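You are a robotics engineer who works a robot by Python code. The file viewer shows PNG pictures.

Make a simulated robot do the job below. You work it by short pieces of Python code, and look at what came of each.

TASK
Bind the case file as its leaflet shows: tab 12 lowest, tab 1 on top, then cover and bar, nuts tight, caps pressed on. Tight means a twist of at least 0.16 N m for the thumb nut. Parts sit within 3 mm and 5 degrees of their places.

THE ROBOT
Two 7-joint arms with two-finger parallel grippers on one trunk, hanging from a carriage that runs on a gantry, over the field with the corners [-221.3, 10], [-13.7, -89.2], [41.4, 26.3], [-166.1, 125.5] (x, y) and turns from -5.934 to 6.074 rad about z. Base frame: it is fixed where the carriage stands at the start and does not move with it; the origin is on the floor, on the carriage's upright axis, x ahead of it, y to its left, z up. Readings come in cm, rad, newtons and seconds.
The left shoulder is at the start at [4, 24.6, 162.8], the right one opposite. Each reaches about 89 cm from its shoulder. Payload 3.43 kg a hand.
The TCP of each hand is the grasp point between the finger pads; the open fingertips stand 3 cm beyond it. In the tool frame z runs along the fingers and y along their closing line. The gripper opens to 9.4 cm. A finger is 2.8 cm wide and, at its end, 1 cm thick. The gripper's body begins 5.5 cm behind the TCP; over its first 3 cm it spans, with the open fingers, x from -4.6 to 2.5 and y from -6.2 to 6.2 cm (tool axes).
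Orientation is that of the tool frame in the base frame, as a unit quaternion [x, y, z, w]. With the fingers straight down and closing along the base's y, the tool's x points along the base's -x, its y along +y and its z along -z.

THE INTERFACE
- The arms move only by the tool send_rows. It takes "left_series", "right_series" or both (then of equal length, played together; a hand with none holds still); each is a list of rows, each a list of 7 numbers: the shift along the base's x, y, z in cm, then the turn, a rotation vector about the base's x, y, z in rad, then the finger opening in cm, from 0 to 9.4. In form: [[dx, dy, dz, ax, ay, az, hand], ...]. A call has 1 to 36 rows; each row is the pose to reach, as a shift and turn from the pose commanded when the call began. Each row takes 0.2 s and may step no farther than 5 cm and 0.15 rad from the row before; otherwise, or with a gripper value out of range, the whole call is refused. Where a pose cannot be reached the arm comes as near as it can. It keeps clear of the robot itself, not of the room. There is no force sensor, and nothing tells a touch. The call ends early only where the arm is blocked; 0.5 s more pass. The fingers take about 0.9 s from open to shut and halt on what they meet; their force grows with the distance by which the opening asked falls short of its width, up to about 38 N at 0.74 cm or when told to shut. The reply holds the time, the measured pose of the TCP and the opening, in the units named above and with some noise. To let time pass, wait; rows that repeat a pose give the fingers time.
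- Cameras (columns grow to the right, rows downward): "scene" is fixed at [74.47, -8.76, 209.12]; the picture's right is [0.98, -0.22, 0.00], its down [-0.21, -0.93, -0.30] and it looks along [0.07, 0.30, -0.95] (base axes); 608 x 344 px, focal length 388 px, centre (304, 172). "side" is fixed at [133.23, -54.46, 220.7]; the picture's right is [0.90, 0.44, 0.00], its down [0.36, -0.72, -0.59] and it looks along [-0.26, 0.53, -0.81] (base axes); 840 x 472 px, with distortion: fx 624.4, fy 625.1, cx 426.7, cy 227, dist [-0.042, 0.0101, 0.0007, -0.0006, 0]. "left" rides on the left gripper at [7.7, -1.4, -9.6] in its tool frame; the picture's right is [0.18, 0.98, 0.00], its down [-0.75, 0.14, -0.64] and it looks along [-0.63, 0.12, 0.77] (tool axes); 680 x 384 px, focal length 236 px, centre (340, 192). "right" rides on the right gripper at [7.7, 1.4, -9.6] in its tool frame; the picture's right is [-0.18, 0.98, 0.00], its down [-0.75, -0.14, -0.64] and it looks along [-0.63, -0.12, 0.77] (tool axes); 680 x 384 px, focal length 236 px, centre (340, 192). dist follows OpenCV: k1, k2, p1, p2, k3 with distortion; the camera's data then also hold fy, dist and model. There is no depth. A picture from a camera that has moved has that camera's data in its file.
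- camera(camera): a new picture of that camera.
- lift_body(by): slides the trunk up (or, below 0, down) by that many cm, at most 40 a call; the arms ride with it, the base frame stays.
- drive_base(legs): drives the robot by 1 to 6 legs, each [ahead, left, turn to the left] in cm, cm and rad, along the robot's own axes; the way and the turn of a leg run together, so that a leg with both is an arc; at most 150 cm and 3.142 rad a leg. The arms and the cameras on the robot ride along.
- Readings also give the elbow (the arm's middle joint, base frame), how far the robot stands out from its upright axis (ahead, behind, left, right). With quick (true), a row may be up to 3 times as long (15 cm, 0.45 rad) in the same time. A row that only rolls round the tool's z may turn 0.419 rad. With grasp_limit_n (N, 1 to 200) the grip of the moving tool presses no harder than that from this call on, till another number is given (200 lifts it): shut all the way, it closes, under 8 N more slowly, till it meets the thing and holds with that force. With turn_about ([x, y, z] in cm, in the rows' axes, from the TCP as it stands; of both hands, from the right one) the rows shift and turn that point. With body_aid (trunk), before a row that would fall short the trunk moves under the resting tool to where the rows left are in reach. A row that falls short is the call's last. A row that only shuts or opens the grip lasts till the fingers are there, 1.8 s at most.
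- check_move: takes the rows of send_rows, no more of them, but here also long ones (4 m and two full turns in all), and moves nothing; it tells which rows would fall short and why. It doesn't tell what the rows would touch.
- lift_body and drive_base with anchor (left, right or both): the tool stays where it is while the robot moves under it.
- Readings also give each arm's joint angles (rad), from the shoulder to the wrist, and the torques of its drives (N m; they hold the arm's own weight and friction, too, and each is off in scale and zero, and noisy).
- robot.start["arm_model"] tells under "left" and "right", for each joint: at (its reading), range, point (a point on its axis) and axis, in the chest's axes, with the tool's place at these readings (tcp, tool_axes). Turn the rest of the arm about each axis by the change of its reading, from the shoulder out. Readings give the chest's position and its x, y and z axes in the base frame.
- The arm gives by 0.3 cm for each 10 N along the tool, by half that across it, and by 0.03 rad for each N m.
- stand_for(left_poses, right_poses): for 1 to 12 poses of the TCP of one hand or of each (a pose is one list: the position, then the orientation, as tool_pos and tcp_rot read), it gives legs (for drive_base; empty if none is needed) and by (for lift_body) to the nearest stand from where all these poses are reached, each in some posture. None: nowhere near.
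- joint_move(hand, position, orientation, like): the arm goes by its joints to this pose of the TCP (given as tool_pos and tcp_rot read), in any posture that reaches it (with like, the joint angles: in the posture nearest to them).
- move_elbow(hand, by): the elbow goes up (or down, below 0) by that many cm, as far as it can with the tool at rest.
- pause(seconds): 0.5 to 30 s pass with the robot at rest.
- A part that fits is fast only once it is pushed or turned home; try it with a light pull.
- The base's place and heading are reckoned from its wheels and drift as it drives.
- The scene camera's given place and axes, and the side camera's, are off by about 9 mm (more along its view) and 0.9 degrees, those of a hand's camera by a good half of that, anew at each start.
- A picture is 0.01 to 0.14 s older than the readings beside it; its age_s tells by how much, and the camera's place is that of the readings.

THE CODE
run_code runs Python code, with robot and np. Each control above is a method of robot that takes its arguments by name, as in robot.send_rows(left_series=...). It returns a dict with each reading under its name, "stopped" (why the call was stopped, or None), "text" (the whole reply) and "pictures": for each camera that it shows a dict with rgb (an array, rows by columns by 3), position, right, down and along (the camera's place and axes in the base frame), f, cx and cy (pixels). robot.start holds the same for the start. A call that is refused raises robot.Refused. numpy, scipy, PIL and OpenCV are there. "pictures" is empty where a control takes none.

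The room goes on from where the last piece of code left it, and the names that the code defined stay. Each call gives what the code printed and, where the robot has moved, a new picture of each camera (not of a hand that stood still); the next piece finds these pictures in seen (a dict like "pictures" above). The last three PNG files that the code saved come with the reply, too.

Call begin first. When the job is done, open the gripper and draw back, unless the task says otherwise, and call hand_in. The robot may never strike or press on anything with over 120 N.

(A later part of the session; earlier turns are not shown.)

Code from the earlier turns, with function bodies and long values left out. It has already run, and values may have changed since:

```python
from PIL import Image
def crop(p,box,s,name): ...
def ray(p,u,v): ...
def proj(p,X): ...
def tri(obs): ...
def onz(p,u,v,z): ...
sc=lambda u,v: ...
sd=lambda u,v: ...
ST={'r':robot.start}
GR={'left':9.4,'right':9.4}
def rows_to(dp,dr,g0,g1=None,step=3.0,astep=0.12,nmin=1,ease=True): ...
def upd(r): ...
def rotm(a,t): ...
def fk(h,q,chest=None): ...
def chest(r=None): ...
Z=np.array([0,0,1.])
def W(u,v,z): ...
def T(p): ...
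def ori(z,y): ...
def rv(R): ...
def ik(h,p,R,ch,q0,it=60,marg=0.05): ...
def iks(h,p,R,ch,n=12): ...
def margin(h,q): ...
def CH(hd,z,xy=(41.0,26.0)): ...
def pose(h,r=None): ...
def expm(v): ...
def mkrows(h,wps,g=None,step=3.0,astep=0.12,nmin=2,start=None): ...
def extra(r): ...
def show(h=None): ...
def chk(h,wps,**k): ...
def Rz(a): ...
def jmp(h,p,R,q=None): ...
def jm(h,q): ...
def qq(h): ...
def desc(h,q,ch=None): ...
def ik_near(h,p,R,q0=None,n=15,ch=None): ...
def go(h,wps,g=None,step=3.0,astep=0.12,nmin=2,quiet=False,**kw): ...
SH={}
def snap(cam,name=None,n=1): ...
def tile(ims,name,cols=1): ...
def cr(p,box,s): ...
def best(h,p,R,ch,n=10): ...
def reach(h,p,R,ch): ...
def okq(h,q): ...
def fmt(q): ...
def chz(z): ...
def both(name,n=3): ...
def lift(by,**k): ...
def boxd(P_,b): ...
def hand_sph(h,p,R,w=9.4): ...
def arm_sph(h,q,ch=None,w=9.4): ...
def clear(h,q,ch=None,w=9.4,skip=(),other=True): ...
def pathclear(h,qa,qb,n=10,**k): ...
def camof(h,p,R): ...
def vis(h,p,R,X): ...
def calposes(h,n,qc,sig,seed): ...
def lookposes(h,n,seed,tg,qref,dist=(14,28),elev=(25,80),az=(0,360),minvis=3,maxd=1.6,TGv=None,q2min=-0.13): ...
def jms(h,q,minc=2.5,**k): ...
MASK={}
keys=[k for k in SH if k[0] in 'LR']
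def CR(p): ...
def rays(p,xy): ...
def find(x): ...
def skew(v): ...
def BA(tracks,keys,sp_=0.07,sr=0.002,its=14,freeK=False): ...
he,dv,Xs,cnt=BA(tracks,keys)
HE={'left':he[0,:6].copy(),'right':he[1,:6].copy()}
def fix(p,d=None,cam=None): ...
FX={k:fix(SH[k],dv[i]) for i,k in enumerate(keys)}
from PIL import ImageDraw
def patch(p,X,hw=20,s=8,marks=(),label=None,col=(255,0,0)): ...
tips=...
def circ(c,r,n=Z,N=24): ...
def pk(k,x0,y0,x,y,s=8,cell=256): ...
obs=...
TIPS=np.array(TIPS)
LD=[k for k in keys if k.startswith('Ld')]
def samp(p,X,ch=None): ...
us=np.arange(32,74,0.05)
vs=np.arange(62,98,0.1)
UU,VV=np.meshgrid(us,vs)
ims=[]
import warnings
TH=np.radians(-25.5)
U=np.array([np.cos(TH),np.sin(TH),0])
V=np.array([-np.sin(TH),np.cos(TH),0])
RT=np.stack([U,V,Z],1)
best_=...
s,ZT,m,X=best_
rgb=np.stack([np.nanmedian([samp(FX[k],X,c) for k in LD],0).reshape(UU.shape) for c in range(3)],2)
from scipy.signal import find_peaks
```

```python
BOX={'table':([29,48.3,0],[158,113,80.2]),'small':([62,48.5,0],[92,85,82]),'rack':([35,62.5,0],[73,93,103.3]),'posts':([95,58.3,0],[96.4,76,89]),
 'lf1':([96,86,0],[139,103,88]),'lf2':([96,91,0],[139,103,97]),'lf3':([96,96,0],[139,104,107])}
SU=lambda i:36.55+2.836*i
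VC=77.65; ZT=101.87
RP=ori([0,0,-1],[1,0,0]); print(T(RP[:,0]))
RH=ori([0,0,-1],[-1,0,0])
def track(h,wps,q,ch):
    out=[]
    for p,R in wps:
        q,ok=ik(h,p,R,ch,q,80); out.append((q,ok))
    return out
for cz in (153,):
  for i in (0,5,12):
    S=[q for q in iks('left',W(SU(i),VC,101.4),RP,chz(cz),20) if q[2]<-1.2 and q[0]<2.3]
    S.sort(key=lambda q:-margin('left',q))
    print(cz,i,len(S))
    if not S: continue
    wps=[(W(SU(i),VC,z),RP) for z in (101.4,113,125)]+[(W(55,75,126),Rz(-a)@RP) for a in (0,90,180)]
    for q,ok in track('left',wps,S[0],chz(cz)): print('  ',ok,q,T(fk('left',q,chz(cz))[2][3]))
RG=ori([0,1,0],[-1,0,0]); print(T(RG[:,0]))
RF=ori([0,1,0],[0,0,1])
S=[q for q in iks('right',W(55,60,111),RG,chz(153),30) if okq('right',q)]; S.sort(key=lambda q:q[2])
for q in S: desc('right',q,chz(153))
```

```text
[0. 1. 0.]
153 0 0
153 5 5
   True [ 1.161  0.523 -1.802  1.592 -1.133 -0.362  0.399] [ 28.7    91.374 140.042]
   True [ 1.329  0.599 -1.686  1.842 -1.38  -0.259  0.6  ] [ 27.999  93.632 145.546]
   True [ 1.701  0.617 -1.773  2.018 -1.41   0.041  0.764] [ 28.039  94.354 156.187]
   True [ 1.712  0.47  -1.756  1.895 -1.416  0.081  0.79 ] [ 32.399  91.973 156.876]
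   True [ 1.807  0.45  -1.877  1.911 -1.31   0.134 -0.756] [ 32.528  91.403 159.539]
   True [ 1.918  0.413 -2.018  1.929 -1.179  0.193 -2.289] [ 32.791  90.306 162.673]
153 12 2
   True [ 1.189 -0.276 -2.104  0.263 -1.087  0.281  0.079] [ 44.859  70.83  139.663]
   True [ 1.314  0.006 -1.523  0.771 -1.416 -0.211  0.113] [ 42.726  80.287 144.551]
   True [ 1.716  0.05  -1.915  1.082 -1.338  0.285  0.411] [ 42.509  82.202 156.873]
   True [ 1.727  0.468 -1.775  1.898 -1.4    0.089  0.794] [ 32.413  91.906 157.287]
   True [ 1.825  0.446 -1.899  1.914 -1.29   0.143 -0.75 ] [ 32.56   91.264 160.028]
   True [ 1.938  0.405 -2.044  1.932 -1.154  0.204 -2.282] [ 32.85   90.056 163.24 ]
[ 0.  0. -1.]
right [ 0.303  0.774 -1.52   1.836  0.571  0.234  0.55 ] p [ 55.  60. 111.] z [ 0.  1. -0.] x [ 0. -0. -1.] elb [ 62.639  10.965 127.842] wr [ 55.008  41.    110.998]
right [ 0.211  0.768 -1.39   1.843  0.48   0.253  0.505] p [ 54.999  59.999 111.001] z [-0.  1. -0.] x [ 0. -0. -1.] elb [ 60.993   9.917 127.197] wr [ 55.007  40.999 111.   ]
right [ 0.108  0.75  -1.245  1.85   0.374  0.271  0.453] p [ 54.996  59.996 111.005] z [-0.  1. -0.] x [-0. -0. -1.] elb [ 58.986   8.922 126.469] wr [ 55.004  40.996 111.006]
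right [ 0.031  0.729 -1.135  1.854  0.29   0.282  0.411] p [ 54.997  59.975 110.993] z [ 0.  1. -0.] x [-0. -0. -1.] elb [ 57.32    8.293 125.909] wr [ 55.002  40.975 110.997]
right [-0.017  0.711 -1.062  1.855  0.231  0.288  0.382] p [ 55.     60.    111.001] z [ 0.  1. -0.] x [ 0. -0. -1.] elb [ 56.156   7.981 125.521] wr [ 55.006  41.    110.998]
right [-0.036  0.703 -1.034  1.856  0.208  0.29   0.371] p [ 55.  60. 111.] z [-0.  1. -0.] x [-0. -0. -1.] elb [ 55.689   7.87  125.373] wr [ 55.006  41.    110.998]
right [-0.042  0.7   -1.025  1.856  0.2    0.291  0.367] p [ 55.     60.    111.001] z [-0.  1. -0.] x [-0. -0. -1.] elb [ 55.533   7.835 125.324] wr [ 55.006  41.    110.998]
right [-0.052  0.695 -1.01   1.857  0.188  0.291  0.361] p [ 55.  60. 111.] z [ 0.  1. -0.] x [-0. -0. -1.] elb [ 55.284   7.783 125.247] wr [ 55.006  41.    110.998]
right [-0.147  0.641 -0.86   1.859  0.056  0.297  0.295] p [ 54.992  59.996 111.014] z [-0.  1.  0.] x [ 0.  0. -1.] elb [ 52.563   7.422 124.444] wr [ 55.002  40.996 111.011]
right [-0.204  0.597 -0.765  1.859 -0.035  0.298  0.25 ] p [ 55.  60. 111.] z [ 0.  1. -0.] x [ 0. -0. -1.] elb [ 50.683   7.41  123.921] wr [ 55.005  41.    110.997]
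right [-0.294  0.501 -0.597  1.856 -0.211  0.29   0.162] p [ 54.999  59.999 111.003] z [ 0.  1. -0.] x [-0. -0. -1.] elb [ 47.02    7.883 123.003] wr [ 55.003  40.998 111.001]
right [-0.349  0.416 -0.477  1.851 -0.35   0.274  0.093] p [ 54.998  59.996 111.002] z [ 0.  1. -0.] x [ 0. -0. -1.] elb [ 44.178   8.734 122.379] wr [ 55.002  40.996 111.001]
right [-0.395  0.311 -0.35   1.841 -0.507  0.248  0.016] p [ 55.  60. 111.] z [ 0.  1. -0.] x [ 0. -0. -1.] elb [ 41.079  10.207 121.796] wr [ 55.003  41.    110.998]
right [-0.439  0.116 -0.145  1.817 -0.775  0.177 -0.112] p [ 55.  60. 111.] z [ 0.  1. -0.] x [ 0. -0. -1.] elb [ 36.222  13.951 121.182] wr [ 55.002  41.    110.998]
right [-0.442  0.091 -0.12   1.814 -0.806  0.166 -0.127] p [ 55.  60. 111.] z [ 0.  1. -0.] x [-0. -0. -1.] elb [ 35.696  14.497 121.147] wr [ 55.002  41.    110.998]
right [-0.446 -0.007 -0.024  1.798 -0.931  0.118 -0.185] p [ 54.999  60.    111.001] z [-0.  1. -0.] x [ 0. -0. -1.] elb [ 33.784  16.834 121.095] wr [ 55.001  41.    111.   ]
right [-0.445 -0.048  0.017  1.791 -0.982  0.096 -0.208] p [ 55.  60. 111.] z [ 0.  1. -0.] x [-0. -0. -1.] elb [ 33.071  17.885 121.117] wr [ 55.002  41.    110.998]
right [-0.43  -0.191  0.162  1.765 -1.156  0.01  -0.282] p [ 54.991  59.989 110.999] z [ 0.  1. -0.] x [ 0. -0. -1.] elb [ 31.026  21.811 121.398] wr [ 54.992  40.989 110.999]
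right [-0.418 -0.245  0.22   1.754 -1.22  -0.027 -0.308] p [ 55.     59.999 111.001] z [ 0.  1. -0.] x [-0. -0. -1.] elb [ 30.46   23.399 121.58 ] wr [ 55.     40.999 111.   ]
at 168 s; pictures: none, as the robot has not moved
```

```python
def grip(h,w,n=1,**k):
    r=upd(robot.send_rows(**{h+'_series':[[0,0,0,0,0,0,float(w)]]*n},**k)); GR[h]=w; e=extra(r)
    if e: print(e)
    return r[h+'_width']
QP={}
q=np.array([1.45,0.55,-1.8,1.85,-1.25,-0.15,0.6])
for order in (range(5,13),range(5,-1,-1)):
    qc=q.copy()
    for i in order:
        qc,ok=ik('left',W(SU(i),VC,110),RP,chz(146),qc,100,marg=.15); QP[i]=qc
        q2,ok2=ik('left',W(SU(i),VC,101.4),RP,chz(146),qc,100); q3,ok3=ik('left',W(SU(i),VC,126),RP,chz(162),qc,100)
        print(i,ok,qc,ok2,q2[[1,3,4]],ok3,q3[[1,3,4]])
print(jms('left',QP[5])); print(grip('left',1.3)); show('left')
s=fix(snap('left','pre5',3))
def over(p,lines,s=2,box=(0,0,680,384),cols=None):
    im=cr(p,box,s); d=ImageDraw.Draw(im)
    for j,M in enumerate(lines):
        M=np.atleast_2d(M); uv=(np.atleast_2d(proj(p,M))-box[:2])*s; c=(255,0,0) if cols is None else cols[j]
        if len(M)==1: d.ellipse([uv[0,0]-2,uv[0,1]-2,uv[0,0]+2,uv[0,1]+2],fill=c)
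        else: d.line([tuple(a) for a in uv],fill=c,width=1)
    return im
p,R=pose('left')
over(s,[np.array([W(SU(i),63,ZT),W(SU(i),88,ZT)]) for i in range(3,8)]+[np.array([p+R@[x,y,3] for x,y in [(1.4,.65),(-1.4,.65),(-1.4,-.65),(1.4,-.65),(1.4,.65)]])],4,(190,0,490,280)).save('a.png')
```

```text
5 True [ 1.538  0.594 -1.833  1.927 -1.316 -0.123  0.691] True [ 0.547  1.776 -1.169] True [ 0.594  1.927 -1.316]
6 True [ 1.539  0.526 -1.827  1.823 -1.314 -0.094  0.659] True [ 0.478  1.676 -1.17 ] True [ 0.526  1.823 -1.314]
7 True [ 1.54   0.456 -1.823  1.713 -1.311 -0.065  0.622] True [ 0.406  1.567 -1.17 ] True [ 0.456  1.713 -1.311]
8 True [ 1.541  0.383 -1.823  1.594 -1.308 -0.034  0.58 ] True [ 0.332  1.449 -1.169] True [ 0.383  1.594 -1.308]
9 True [ 1.541  0.307 -1.826  1.465 -1.305 -0.     0.532] True [ 0.253  1.318 -1.168] True [ 0.307  1.465 -1.305]
10 True [ 1.542  0.225 -1.835  1.323 -1.301  0.038  0.477] True [ 0.166  1.169 -1.167] True [ 0.225  1.323 -1.301]
11 True [ 1.541  0.133 -1.851  1.16  -1.297  0.085  0.413] True [ 0.065  0.991 -1.166] True [ 0.133  1.16  -1.297]
12 True [ 1.537  0.026 -1.88   0.967 -1.294  0.146  0.336] True [-0.06   0.762 -1.167] True [ 0.026  0.967 -1.294]
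5 True [ 1.538  0.594 -1.833  1.927 -1.316 -0.123  0.691] True [ 0.547  1.776 -1.169] True [ 0.594  1.927 -1.316]
4 True [ 1.539  0.661 -1.845  2.024 -1.316 -0.15   0.718] True [ 0.614  1.868 -1.166] True [ 0.661  2.024 -1.316]
3 True [ 1.539  0.728 -1.859  2.116 -1.316 -0.179  0.738] True [ 0.681  1.954 -1.162] True [ 0.728  2.116 -1.316]
2 True [ 1.54   0.797 -1.876  2.203 -1.316 -0.209  0.752] True [ 0.75   2.034 -1.155] True [ 0.797  2.203 -1.316]
1 True [ 1.54   0.868 -1.895  2.284 -1.316 -0.241  0.758] True [ 0.82   2.107 -1.146] True [ 0.868  2.284 -1.316]
0 True [ 1.539  0.943 -1.917  2.36  -1.316 -0.275  0.755] True [ 0.893  2.175 -1.134] True [ 0.943  2.36  -1.316]
True
1.28
left p [ 50.715  77.548 110.43 ] z [ 0.  0. -1.] y [1.    0.003 0.   ] w 1.28 q [1.529, 0.593, -1.819, 1.927, -1.326, -0.127, 0.696] elb [ 28.809  94.277 144.15 ]
chest z 146.39 t 172.2
at 173 s; pictures: scene, left, side, a.png
```

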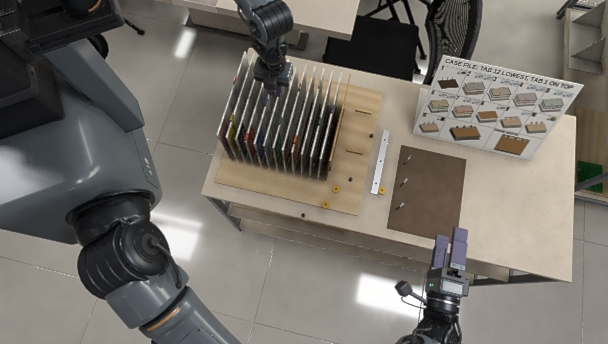

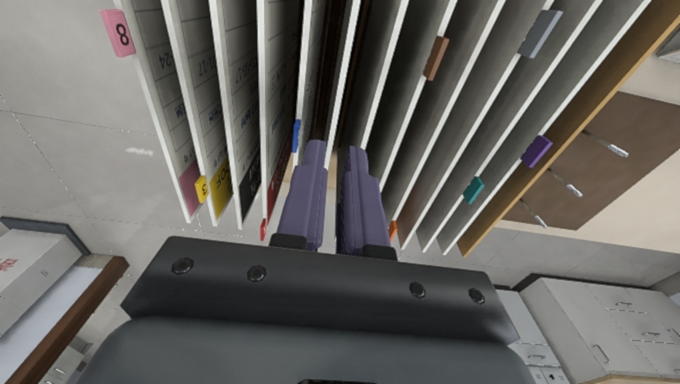

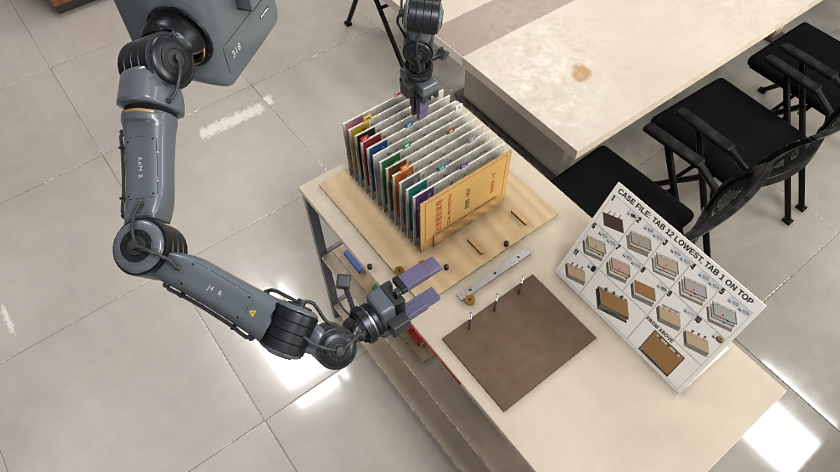

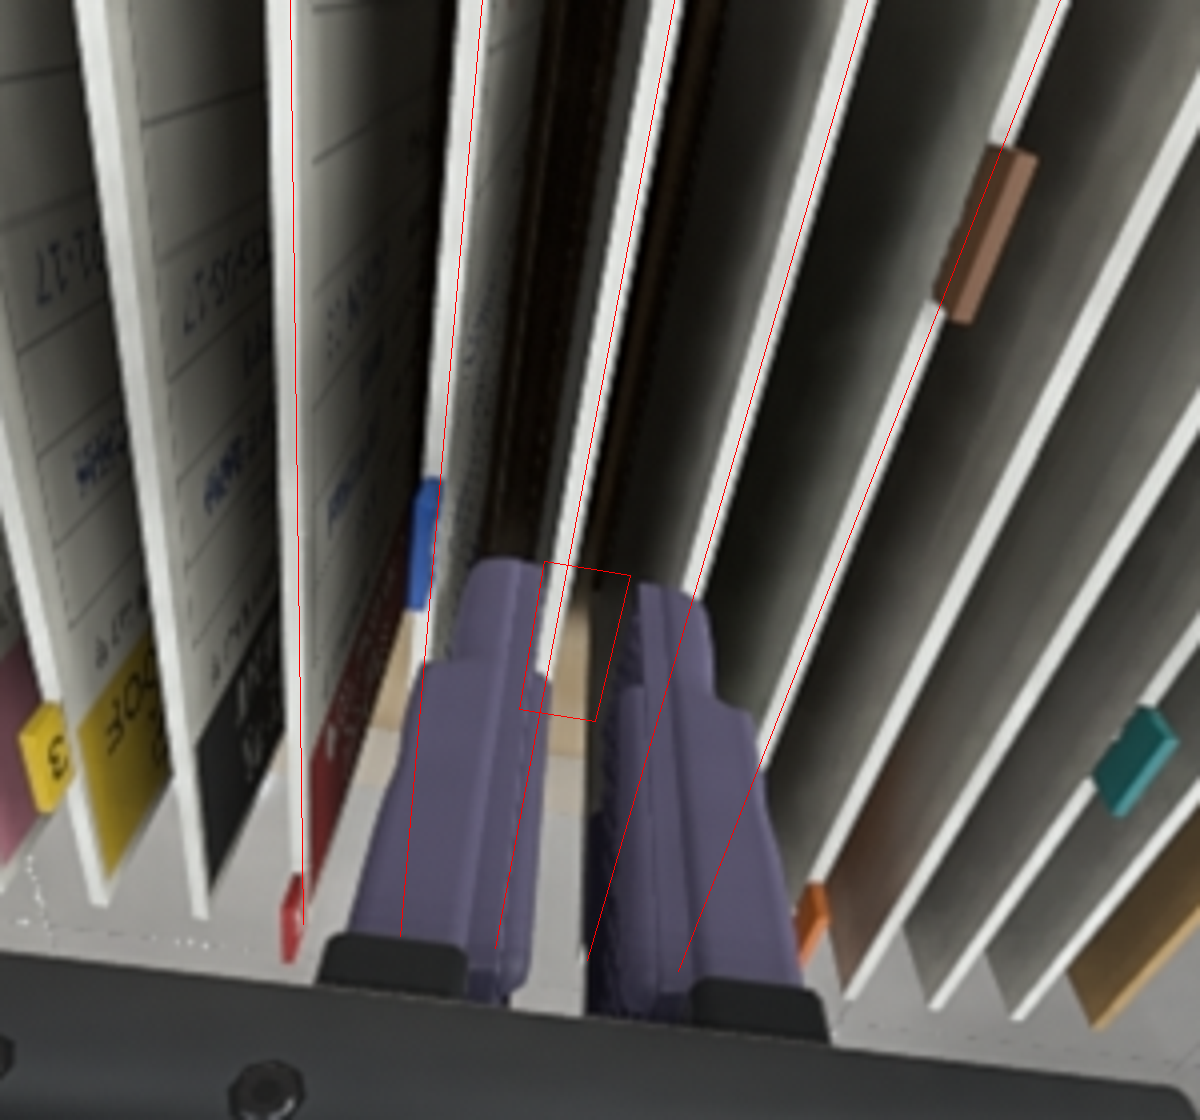

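```python
def rel(h,dp=(0,0,0),dr=(0,0,0),n=None,g=None,step=1.0,astep=0.08,hold=0,**kw):
    """relative move in table axes"""
    dp=RT@np.array(dp,float); dr=RT@np.array(dr,float); g=GR[h] if g is None else g
    n=n or max(2,int(np.ceil(max(np.linalg.norm(dp)/step,np.linalg.norm(dr)/astep))))
    rows=[[float(x) for x in (*(dp*t),*(dr*t),g)] for t in list(np.arange(1,n+1)/n)+[1]*hold]
    r=upd(robot.send_rows(**{h+'_series':rows},**kw)); GR[h]=g; e=extra(r)
    if e: print(e)
    ST['ok']=not e and not r.get('stopped'); return r
def edge_fit(s,i,vr=(74,86),hw=1.2,ch=None):
    us_=SU(i)+np.arange(-hw,hw,0.02); out=[]
    for v in np.arange(vr[0],vr[1],0.5):
        X=np.c_[us_,np.full(len(us_),v),np.full(len(us_),ZT)]@RT.T
        uv=proj(s,X)
        if uv[:,1].max()>132 or uv[:,1].min()<2: continue
        w=samp(s,X,ch)
        if np.isnan(w).any() or w.max()<170: continue
        j=w.argmax(); th=w.max()-35; a=b=j
        while a>0 and w[a]>th: a-=1
        while b<len(w)-1 and w[b]>th: b+=1
        if a==0 or b==len(w)-1: continue
        out.append((v,(us_[a]+us_[b])/2-SU(i),us_[b]-us_[a]))
    out=np.array(out)
    if len(out)<4: return None
    return float(np.median(out[:,1])),float(np.median(out[:,2])),len(out),float(np.polyfit(out[:,0],out[:,1],1)[0])
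for i in (4,5,6): print(edge_fit(s,i))
e=edge_fit(s,5); p,R=pose('left')
d=np.array([SU(5)+e[0],VC,105.7])-T(p); print(d, T(rv(RP@R.T)))
rel('left',d,T(rv(RP@R.T))); s=fix(snap('left',None,2)); e=edge_fit(s,5); print(e); show('left')
p,R=pose('left'); d=np.array([SU(5)+e[0],VC,101.7])-T(p); print(d)
if abs(d[0])<0.25:
    rel('left',[d[0],0,0]); rel('left',[0,d[1],d[2]],step=0.7); show('left')
cr(snap('left'),(190,0,490,280),4).save('a.png')
```

```text
(-0.10999999999999943, 0.3999999999999986, 14, -0.0007032967032965628)
(-0.10000000000000142, 0.39000000000000057, 16, 5.882352941152954e-05)
(-0.0899999999999963, 0.38000000000000256, 16, -0.000499999999999896)
[-0.081  0.093 -4.73 ] [ 0.     0.    -0.003]
(-0.05999999999999517, 0.3999999999999986, 12, 0.0010489510489513426)
left p [ 50.683  77.732 105.75 ] z [ 0.002 -0.001 -1.   ] y [ 1.    -0.006  0.002] w 1.28 q [1.51, 0.557, -1.95, 1.861, -1.187, -0.168, 0.646] elb [ 29.621  93.412 143.41 ]
chest z 146.39 t 174.7
[-0.013 -0.082 -4.05 ]
left p [ 50.555  77.604 101.75 ] z [ 0.003  0.001 -1.   ] y [ 1.    -0.006  0.003] w 1.28 q [1.431, 0.532, -1.979, 1.787, -1.124, -0.22, 0.595] elb [ 30.201  93.124 141.01 ]
chest z 146.39 t 176.7
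at 177 s; pictures: scene, left, side, a.png
```

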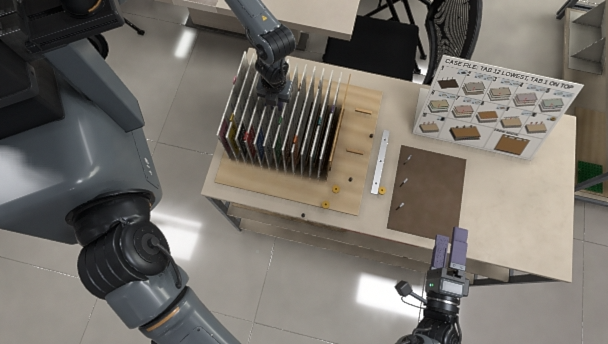

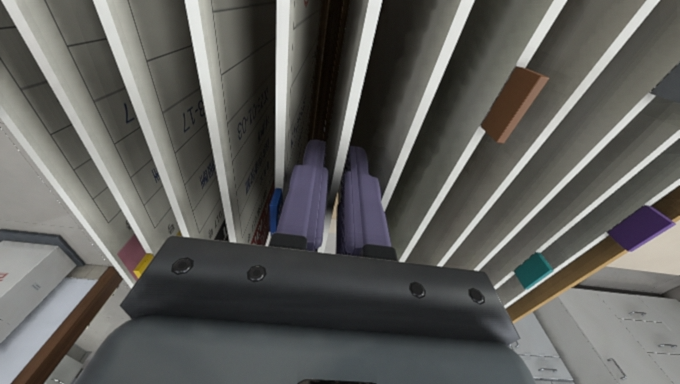

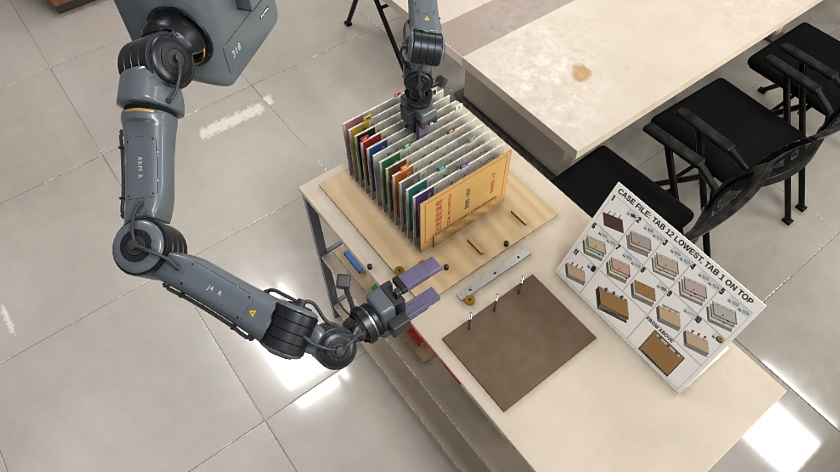

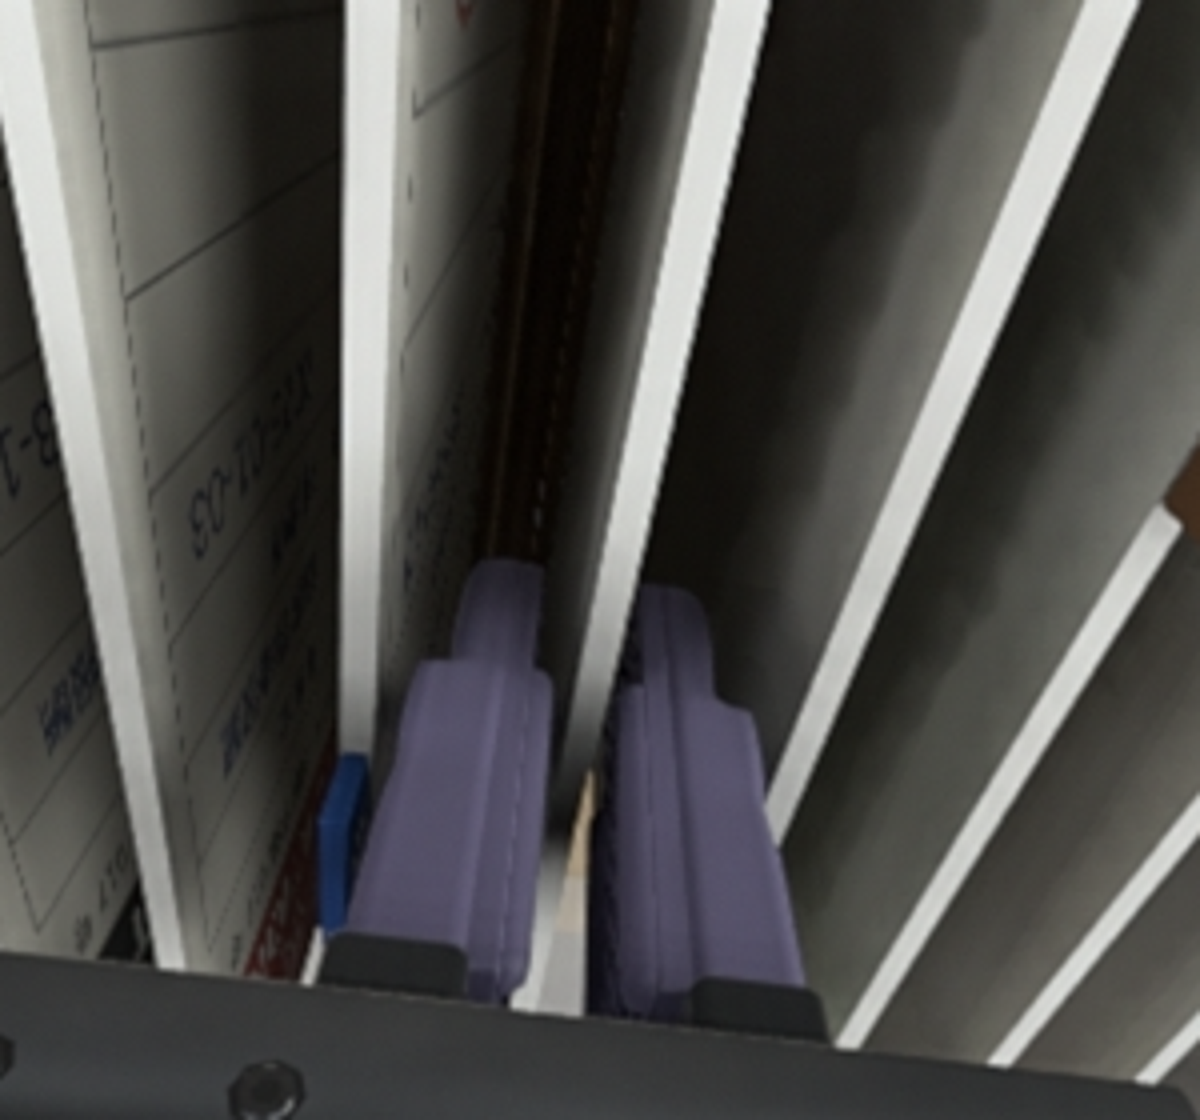

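```python
t0q=ST['r']['left_joint torques']
print(grip('left',0)); show('left'); PG=pose('left')
rel('left',[0,0,3],step=0.5); show('left'); print(t0q,ST['r']['left_joint torques'])
a=snap('left')
lift(16); show('left')
tile([cr(a,(190,0,490,280),2.5),cr(snap('left'),(190,0,490,280),2.5)],'a.png',2)
```

```text
0.81
left p [ 50.538  77.618 101.76 ] z [ 0.003  0.001 -1.   ] y [ 1.    -0.004  0.003] w 0.81 q [1.431, 0.532, -1.979, 1.787, -1.124, -0.218, 0.597] elb [ 30.201  93.124 141.01 ]
chest z 146.39 t 178.0
left p [ 50.465  77.561 104.77 ] z [ 0.003  0.001 -1.   ] y [ 1.    -0.006  0.003] w 0.81 q [1.482, 0.557, -1.944, 1.85, -1.182, -0.188, 0.635] elb [ 29.677  93.782 142.4  ]
chest z 146.39 t 179.5
[18.67, 0.95, 7.29, 1.79, -0.12, -0.01, -0.06] [18.58, 0.13, 7.93, 1.33, -0.09, 0.04, 0.0]
left p [ 50.527  77.547 120.79 ] z [ 0.002 -0.001 -1.   ] y [ 1.    -0.006  0.002] w 0.81 q [1.494, 0.552, -1.962, 1.854, -1.171, -0.182, 0.641] elb [ 29.744  93.315 158.55 ]
chest z 162.24 t 182.6
at 183 s; pictures: scene, right, left, side, a.png
```

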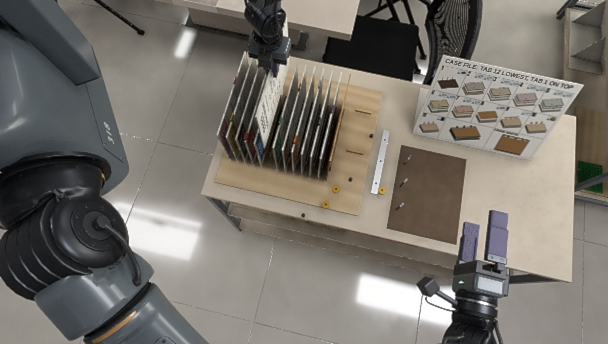

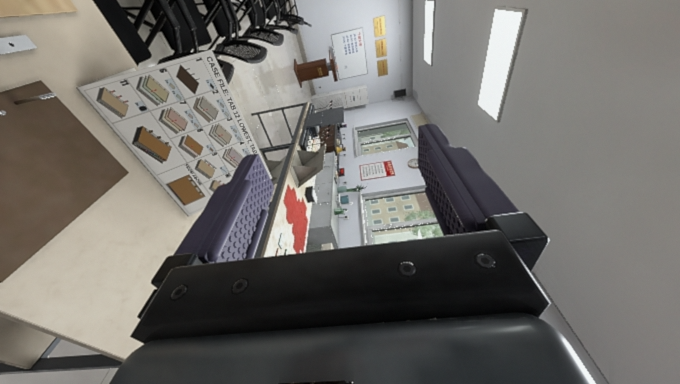

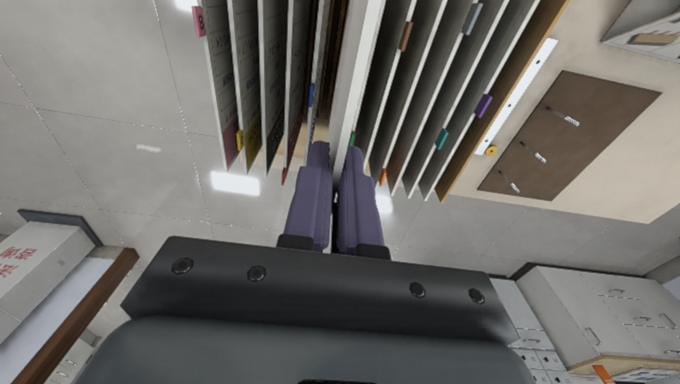

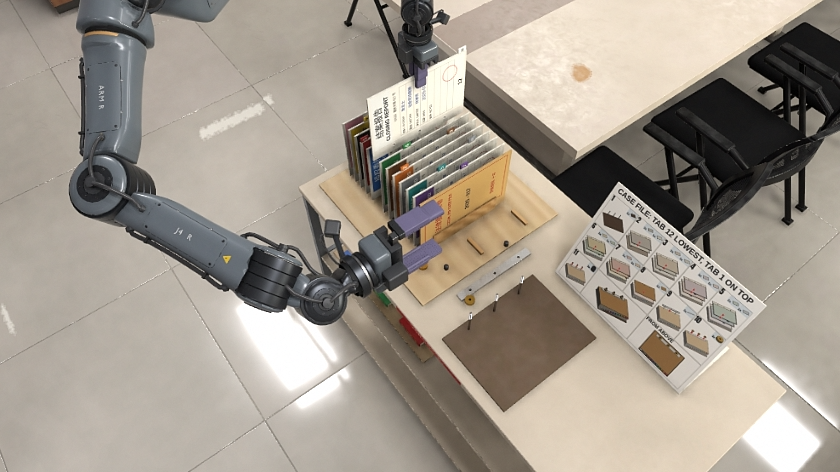

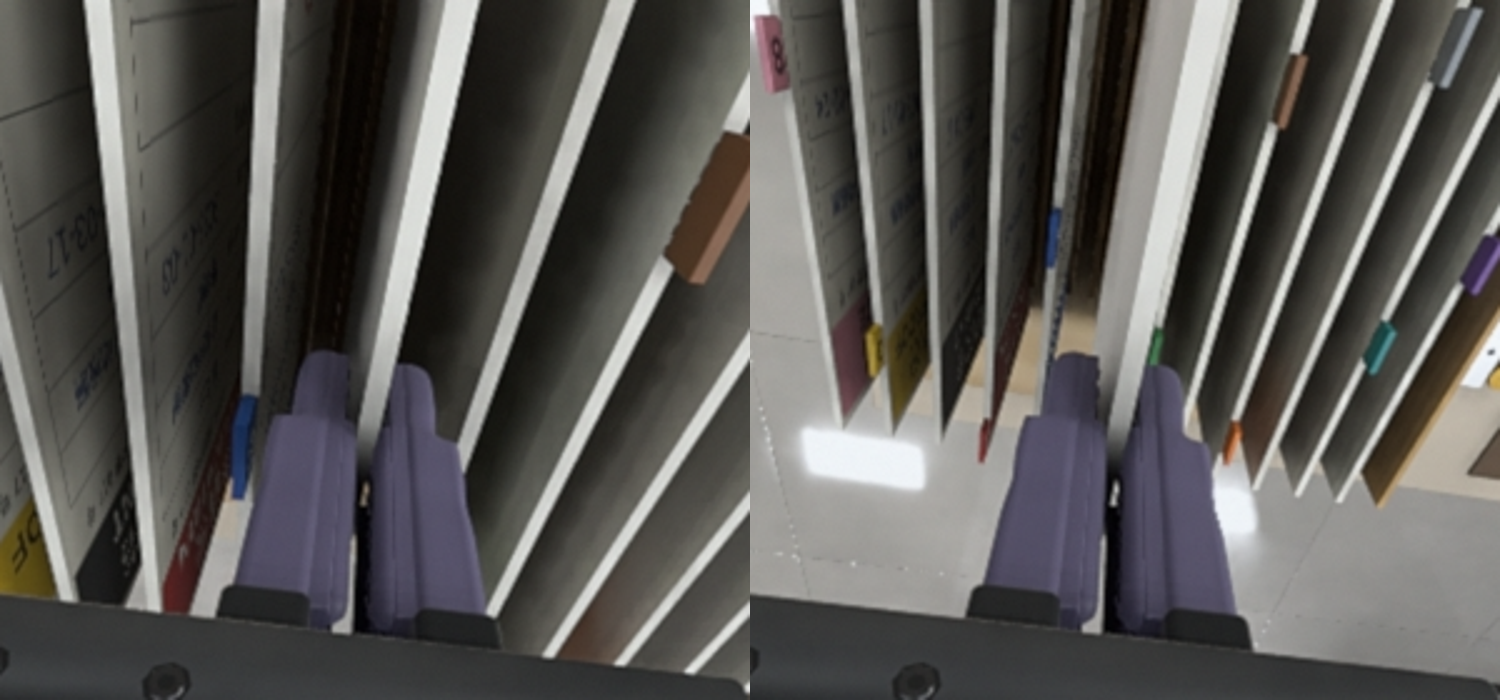

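```python
rel('left',[0,0,5.5],step=1); show('left')
print(grip('right',0)); a=snap('right',None,2)
print(grip('right',1.0)); b=snap('right',None,2)
print(grip('right',3.0)); c=snap('right',None,2)
tile([cr(x,(270,110,420,270),4) for x in (a,b,c)],'a.png',3)
tile([cr(SH['Rc0'],(480,20,680,220),4),cr(SH['Rc1'],(530,140,680,290),5.3)],'b.png',2)
```

```text
left p [ 50.509  77.771 126.13 ] z [ 0.002 -0.001 -1.   ] y [ 1.    -0.006  0.002] w 0.81 q [1.583, 0.586, -1.897, 1.939, -1.265, -0.105, 0.7] elb [ 28.891  94.083 161.8  ]
chest z 162.25 t 184.8
0.03
0.99
2.98
at 189 s; pictures: scene, right, left, side, a.png, b.png
```

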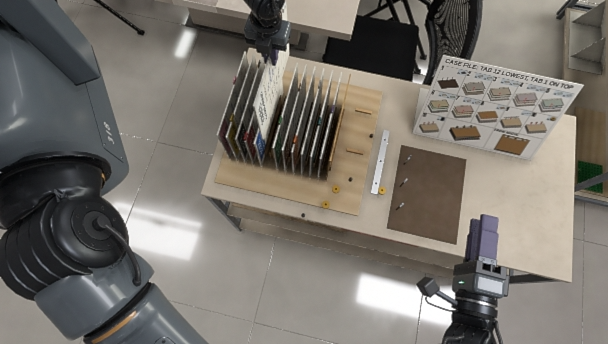

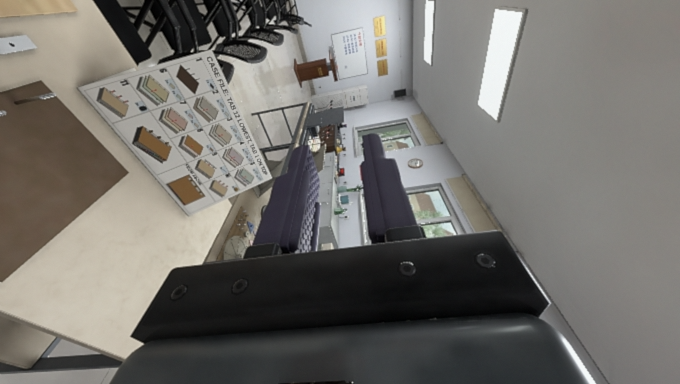

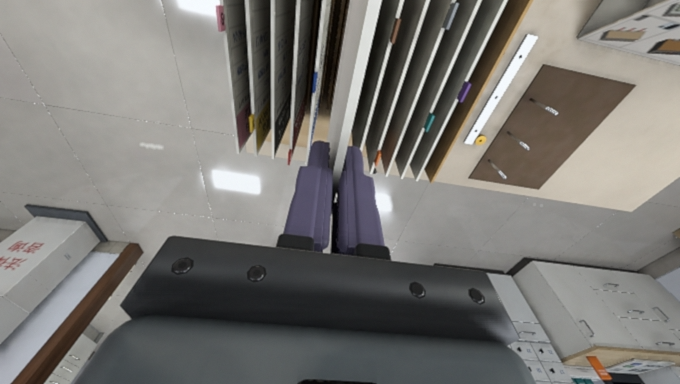

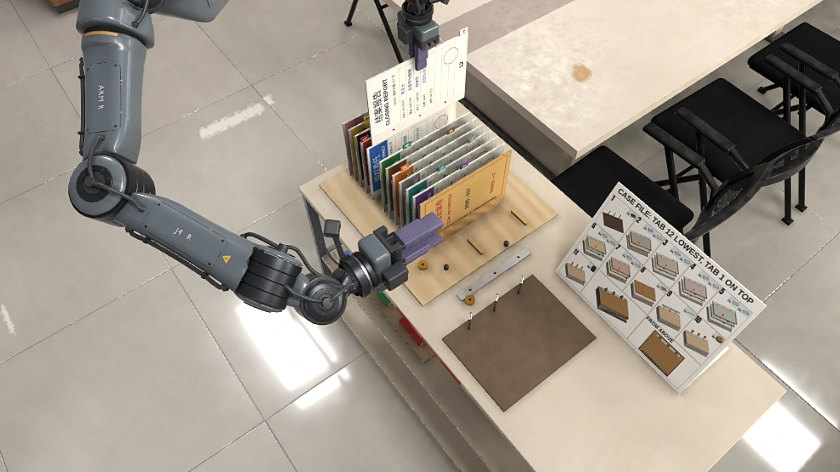

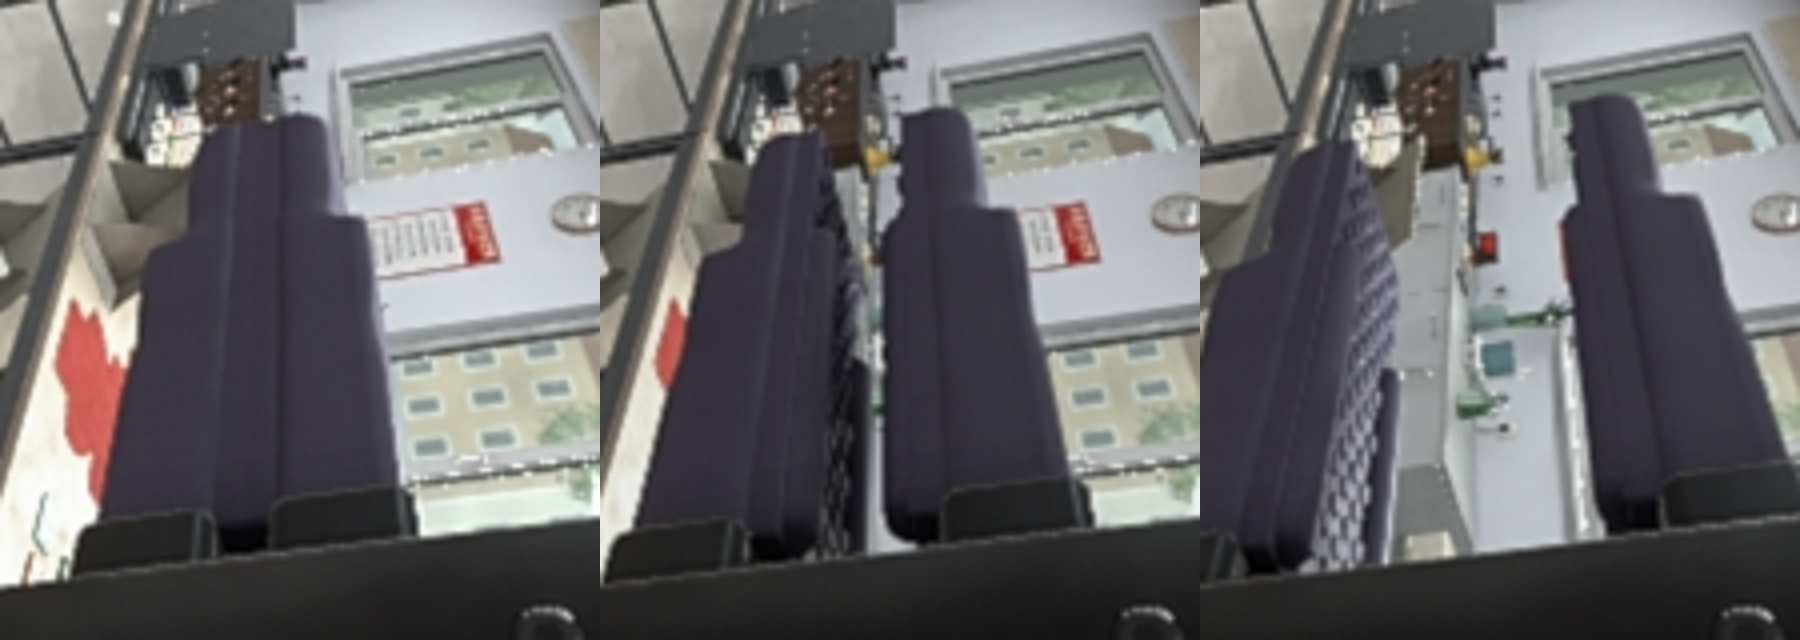

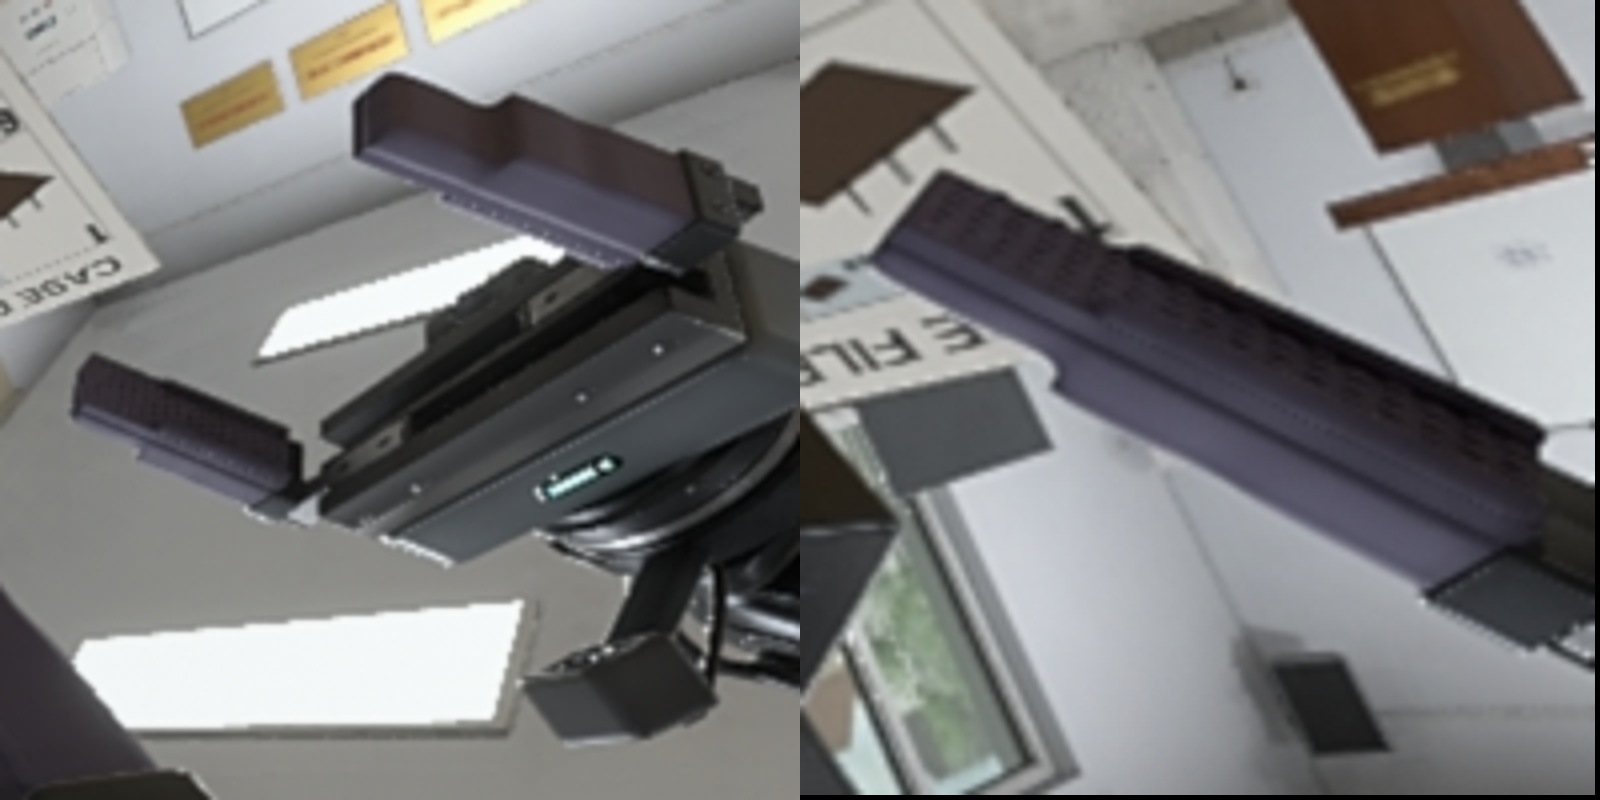

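```python
def toolcam(s,h):
    r=s['rd']; p,R=pose(h,r); o=dict(s)
    o.update(position=R.T@(s['position']-p),right=R.T@s['right'],down=R.T@s['down'],along=R.T@s['along']); return o
TC={h:{a:np.mean([toolcam(fix(SH[k]),h)[a] for k in keys if SH[k]['cam']==h],0) for a in ('position','right','down','along')}|dict(f=236.5,cx=340,cy=192) for h in ('left','right')}
print(TC)
def onplane(p,u,v,n,d):
    o,r=ray(p,u,v); n=np.array(n,float); return o+r*(d-o@n)/(r@n)
for nme,(x,y) in {'tip':(1805-1200-240+0,0)}.items(): pass
for nme,(x,y) in {'tip inner':(1570-1200,102),'rim start':(1568-1200,208),'outer step':(1700-1200,196),'outer before step':(1658-1200,192),'outer tip':(1635-1200,100),'root outer':(1795-1200,465)}.items():
    print(nme,onplane(TC['right'],270+x/4,110+y/4,[1,0,0],1.4))
HO=W(57,76,126.2)
p,R=pose('left')
print(chk('left',[(HO,RP),(HO,Rz(-90)@RP),(HO,Rz(-179.9)@RP)]))
go('left',(HO,RP),step=1.5)
go('left',[(HO,Rz(-90)@RP),(HO,Rz(-180)@RP)],astep=0.1); show('left')
```

```text
{'left': {'position': array([ 8.196, -1.039, -9.656]), 'right': array([0.184, 0.983, 0.006]), 'down': array([-0.752,  0.145, -0.643]), 'along': array([-0.633,  0.114,  0.766]), 'f': 236.5, 'cx': 340, 'cy': 192}, 'right': {'position': array([ 7.751,  1.492, -9.619]), 'right': array([-0.187,  0.982,  0.002]), 'down': array([-0.756, -0.143, -0.639]), 'along': array([-0.627, -0.121,  0.77 ]), 'f': 236.5, 'cx': 340, 'cy': 192}}
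tip inner [1.4   1.584 3.004]
rim start [1.4   1.36  0.234]
outer step [1.4   2.926 0.04 ]
outer before step [1.4   2.462 0.271]
outer tip [1.4   2.487 2.725]
root outer [ 1.4    2.968 -4.229]
every row is in reach
left p [ 57.104  75.953 126.14 ] z [ 0.001  0.002 -1.   ] y [-1.     0.001 -0.001] w 0.81 q [1.847, 0.269, -2.26, 1.775, -0.923, 0.143, -2.313] elb [ 36.949  87.944 169.2  ]
chest z 162.16 t 197.8
at 198 s; pictures: scene, left, side
```

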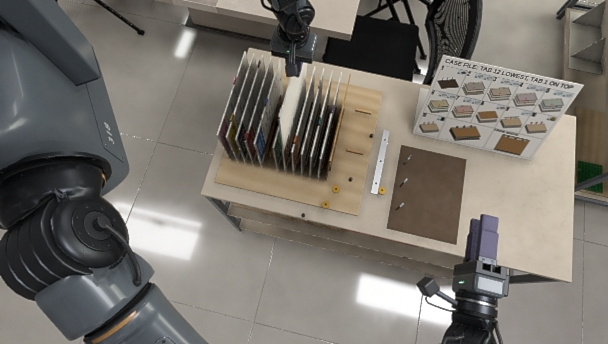

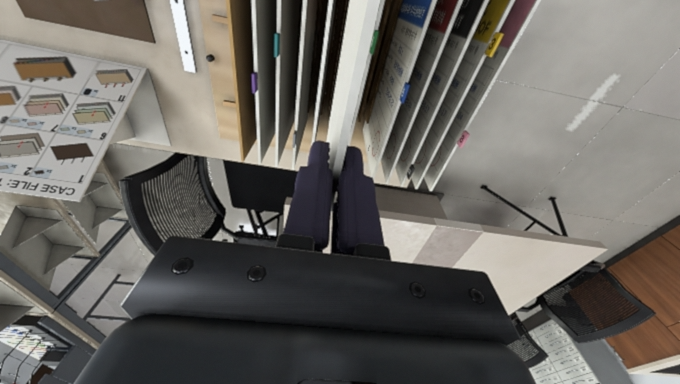

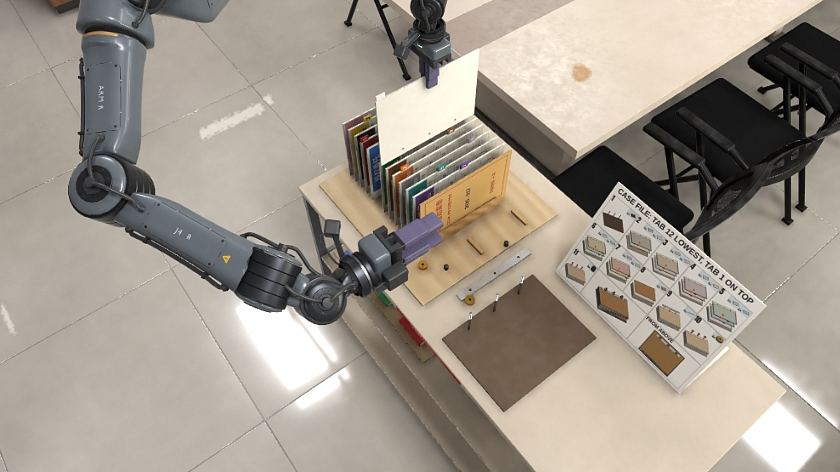

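```python
BOX['held']=([56,61,105],[58,91,128])
qG,ok=ik('right',W(57.1,54,111.8),RG,chest(),[0.1,0.75,-1.245,1.6,0.37,0.27,0.45],100); desc('right',qG); print(ok)
print(jms('right',qG)); show('right')
s=fix(snap('right',None,2))
pl,Rl=pose('left')
def sheet_outline(c,ex,ey):  # centre of top edge, along, down
    return np.array([c+a*ex+b*ey for a,b in [(14.85,0),(14.85,21),(-14.85,21),(-14.85,0),(14.85,0)]])
O=sheet_outline(pl-0.11*Rl[:,2],Rl[:,0],Rl[:,2])
over(s,[O],3,(150,0,500,280)).save('a.png')
```

```text
right [ 0.041  0.741 -1.241  1.577  0.435  0.55   0.517] p [ 57.097  54.001 111.805] z [-0.  1. -0.] x [-0. -0. -1.] elb [ 57.491   8.103 135.242] wr [ 57.105  35.001 111.803]
True
True
right p [ 57.054  53.992 111.83 ] z [-0.     1.     0.004] y [-1.    -0.    -0.004] w 2.98 q [0.017, 0.73, -1.203, 1.566, 0.405, 0.565, 0.496] elb [ 56.827   7.849 135.   ]
chest z 162.47 t 200.4
at 201 s; pictures: scene, right, side, a.png
```

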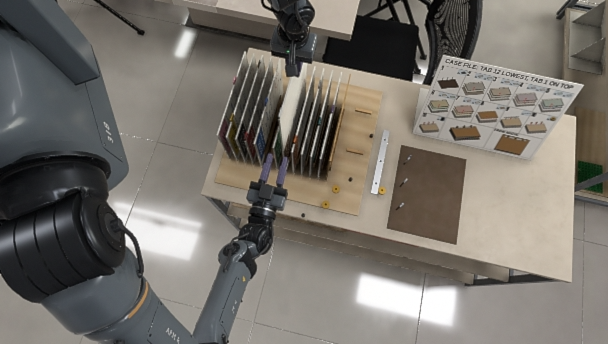

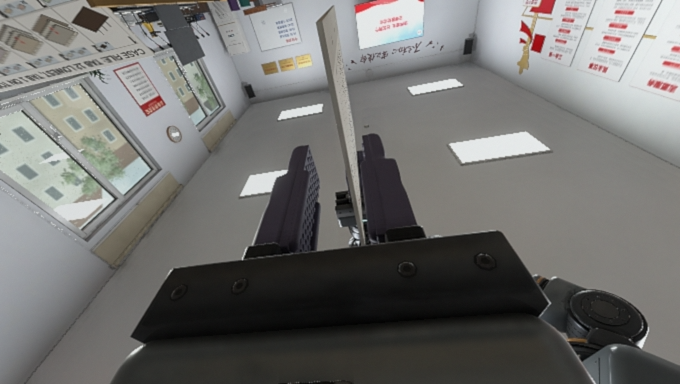

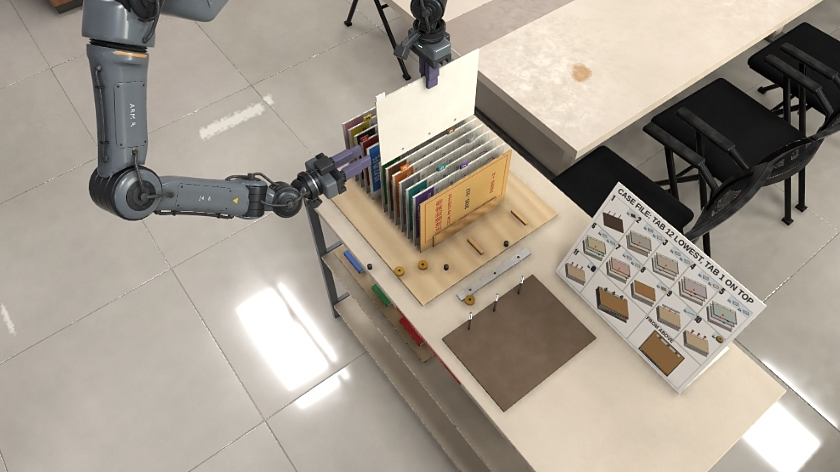

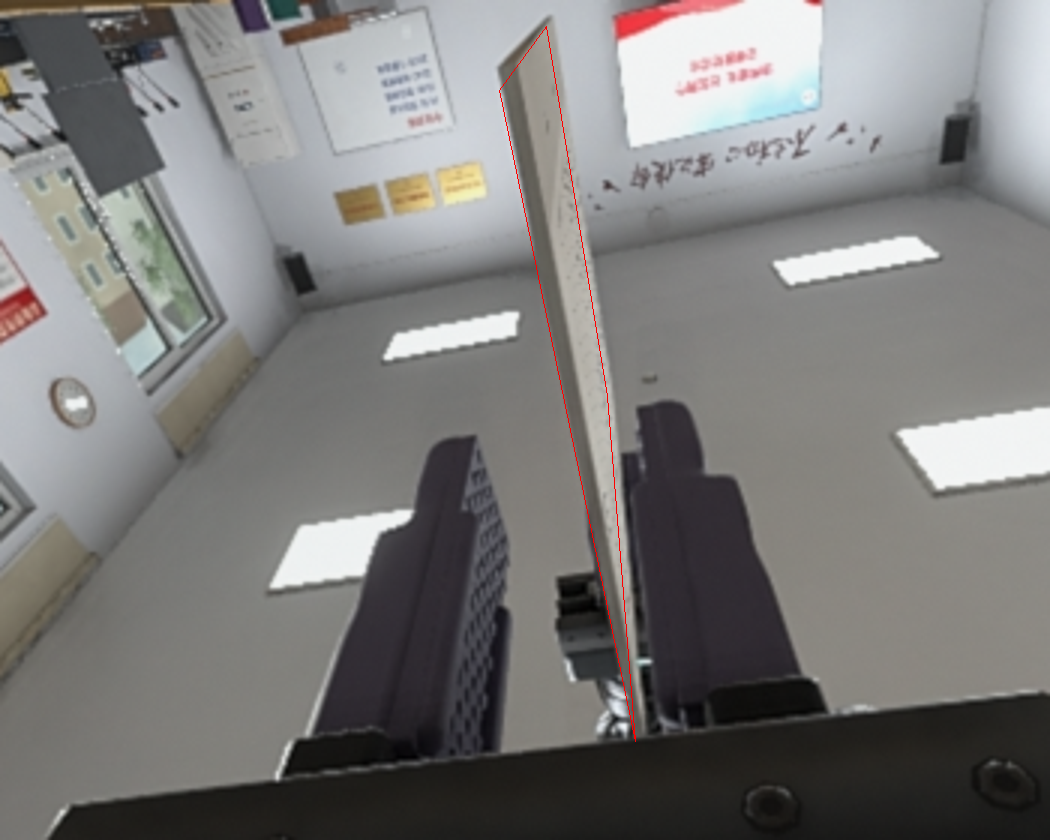

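```python
p,R=pose('right'); d=np.array([56.92,60.4,111.5])-T(p); print(d)
rel('right',[d[0],2,d[2]],g=1.8,n=4); rel('right',[0,d[1]-2,0],step=1); show('right')
a=snap('right')
print(grip('right',0)); b=snap('right'); show()
tile([cr(a,(240,0,440,260),3),cr(b,(240,0,440,260),3)],'a.png',2)
```

```text
[-0.166  6.337 -0.25 ]
right p [ 56.785  60.246 111.43 ] z [-0.     1.     0.002] y [-1.    -0.    -0.003] w 1.8 q [0.096, 0.592, -1.204, 1.48, 0.346, 0.503, 0.476] elb [ 56.644  12.46  132.93 ]
chest z 162.47 t 203.6
0.32
left p [ 57.073  75.971 126.13 ] z [ 0.001  0.002 -1.   ] y [-1.     0.004 -0.001] w 0.81 q [1.843, 0.269, -2.264, 1.773, -0.92, 0.14, -2.314] elb [ 36.798  87.795 169.42 ]
right p [ 56.812  60.258 111.45 ] z [0.002 1.    0.002] y [-1.     0.002  0.004] w 0.32 q [0.094, 0.592, -1.203, 1.482, 0.346, 0.503, 0.482] elb [ 56.33   12.676 132.73 ]
chest z 162.47 t 205.3
at 205 s; pictures: scene, right, side, a.png
```

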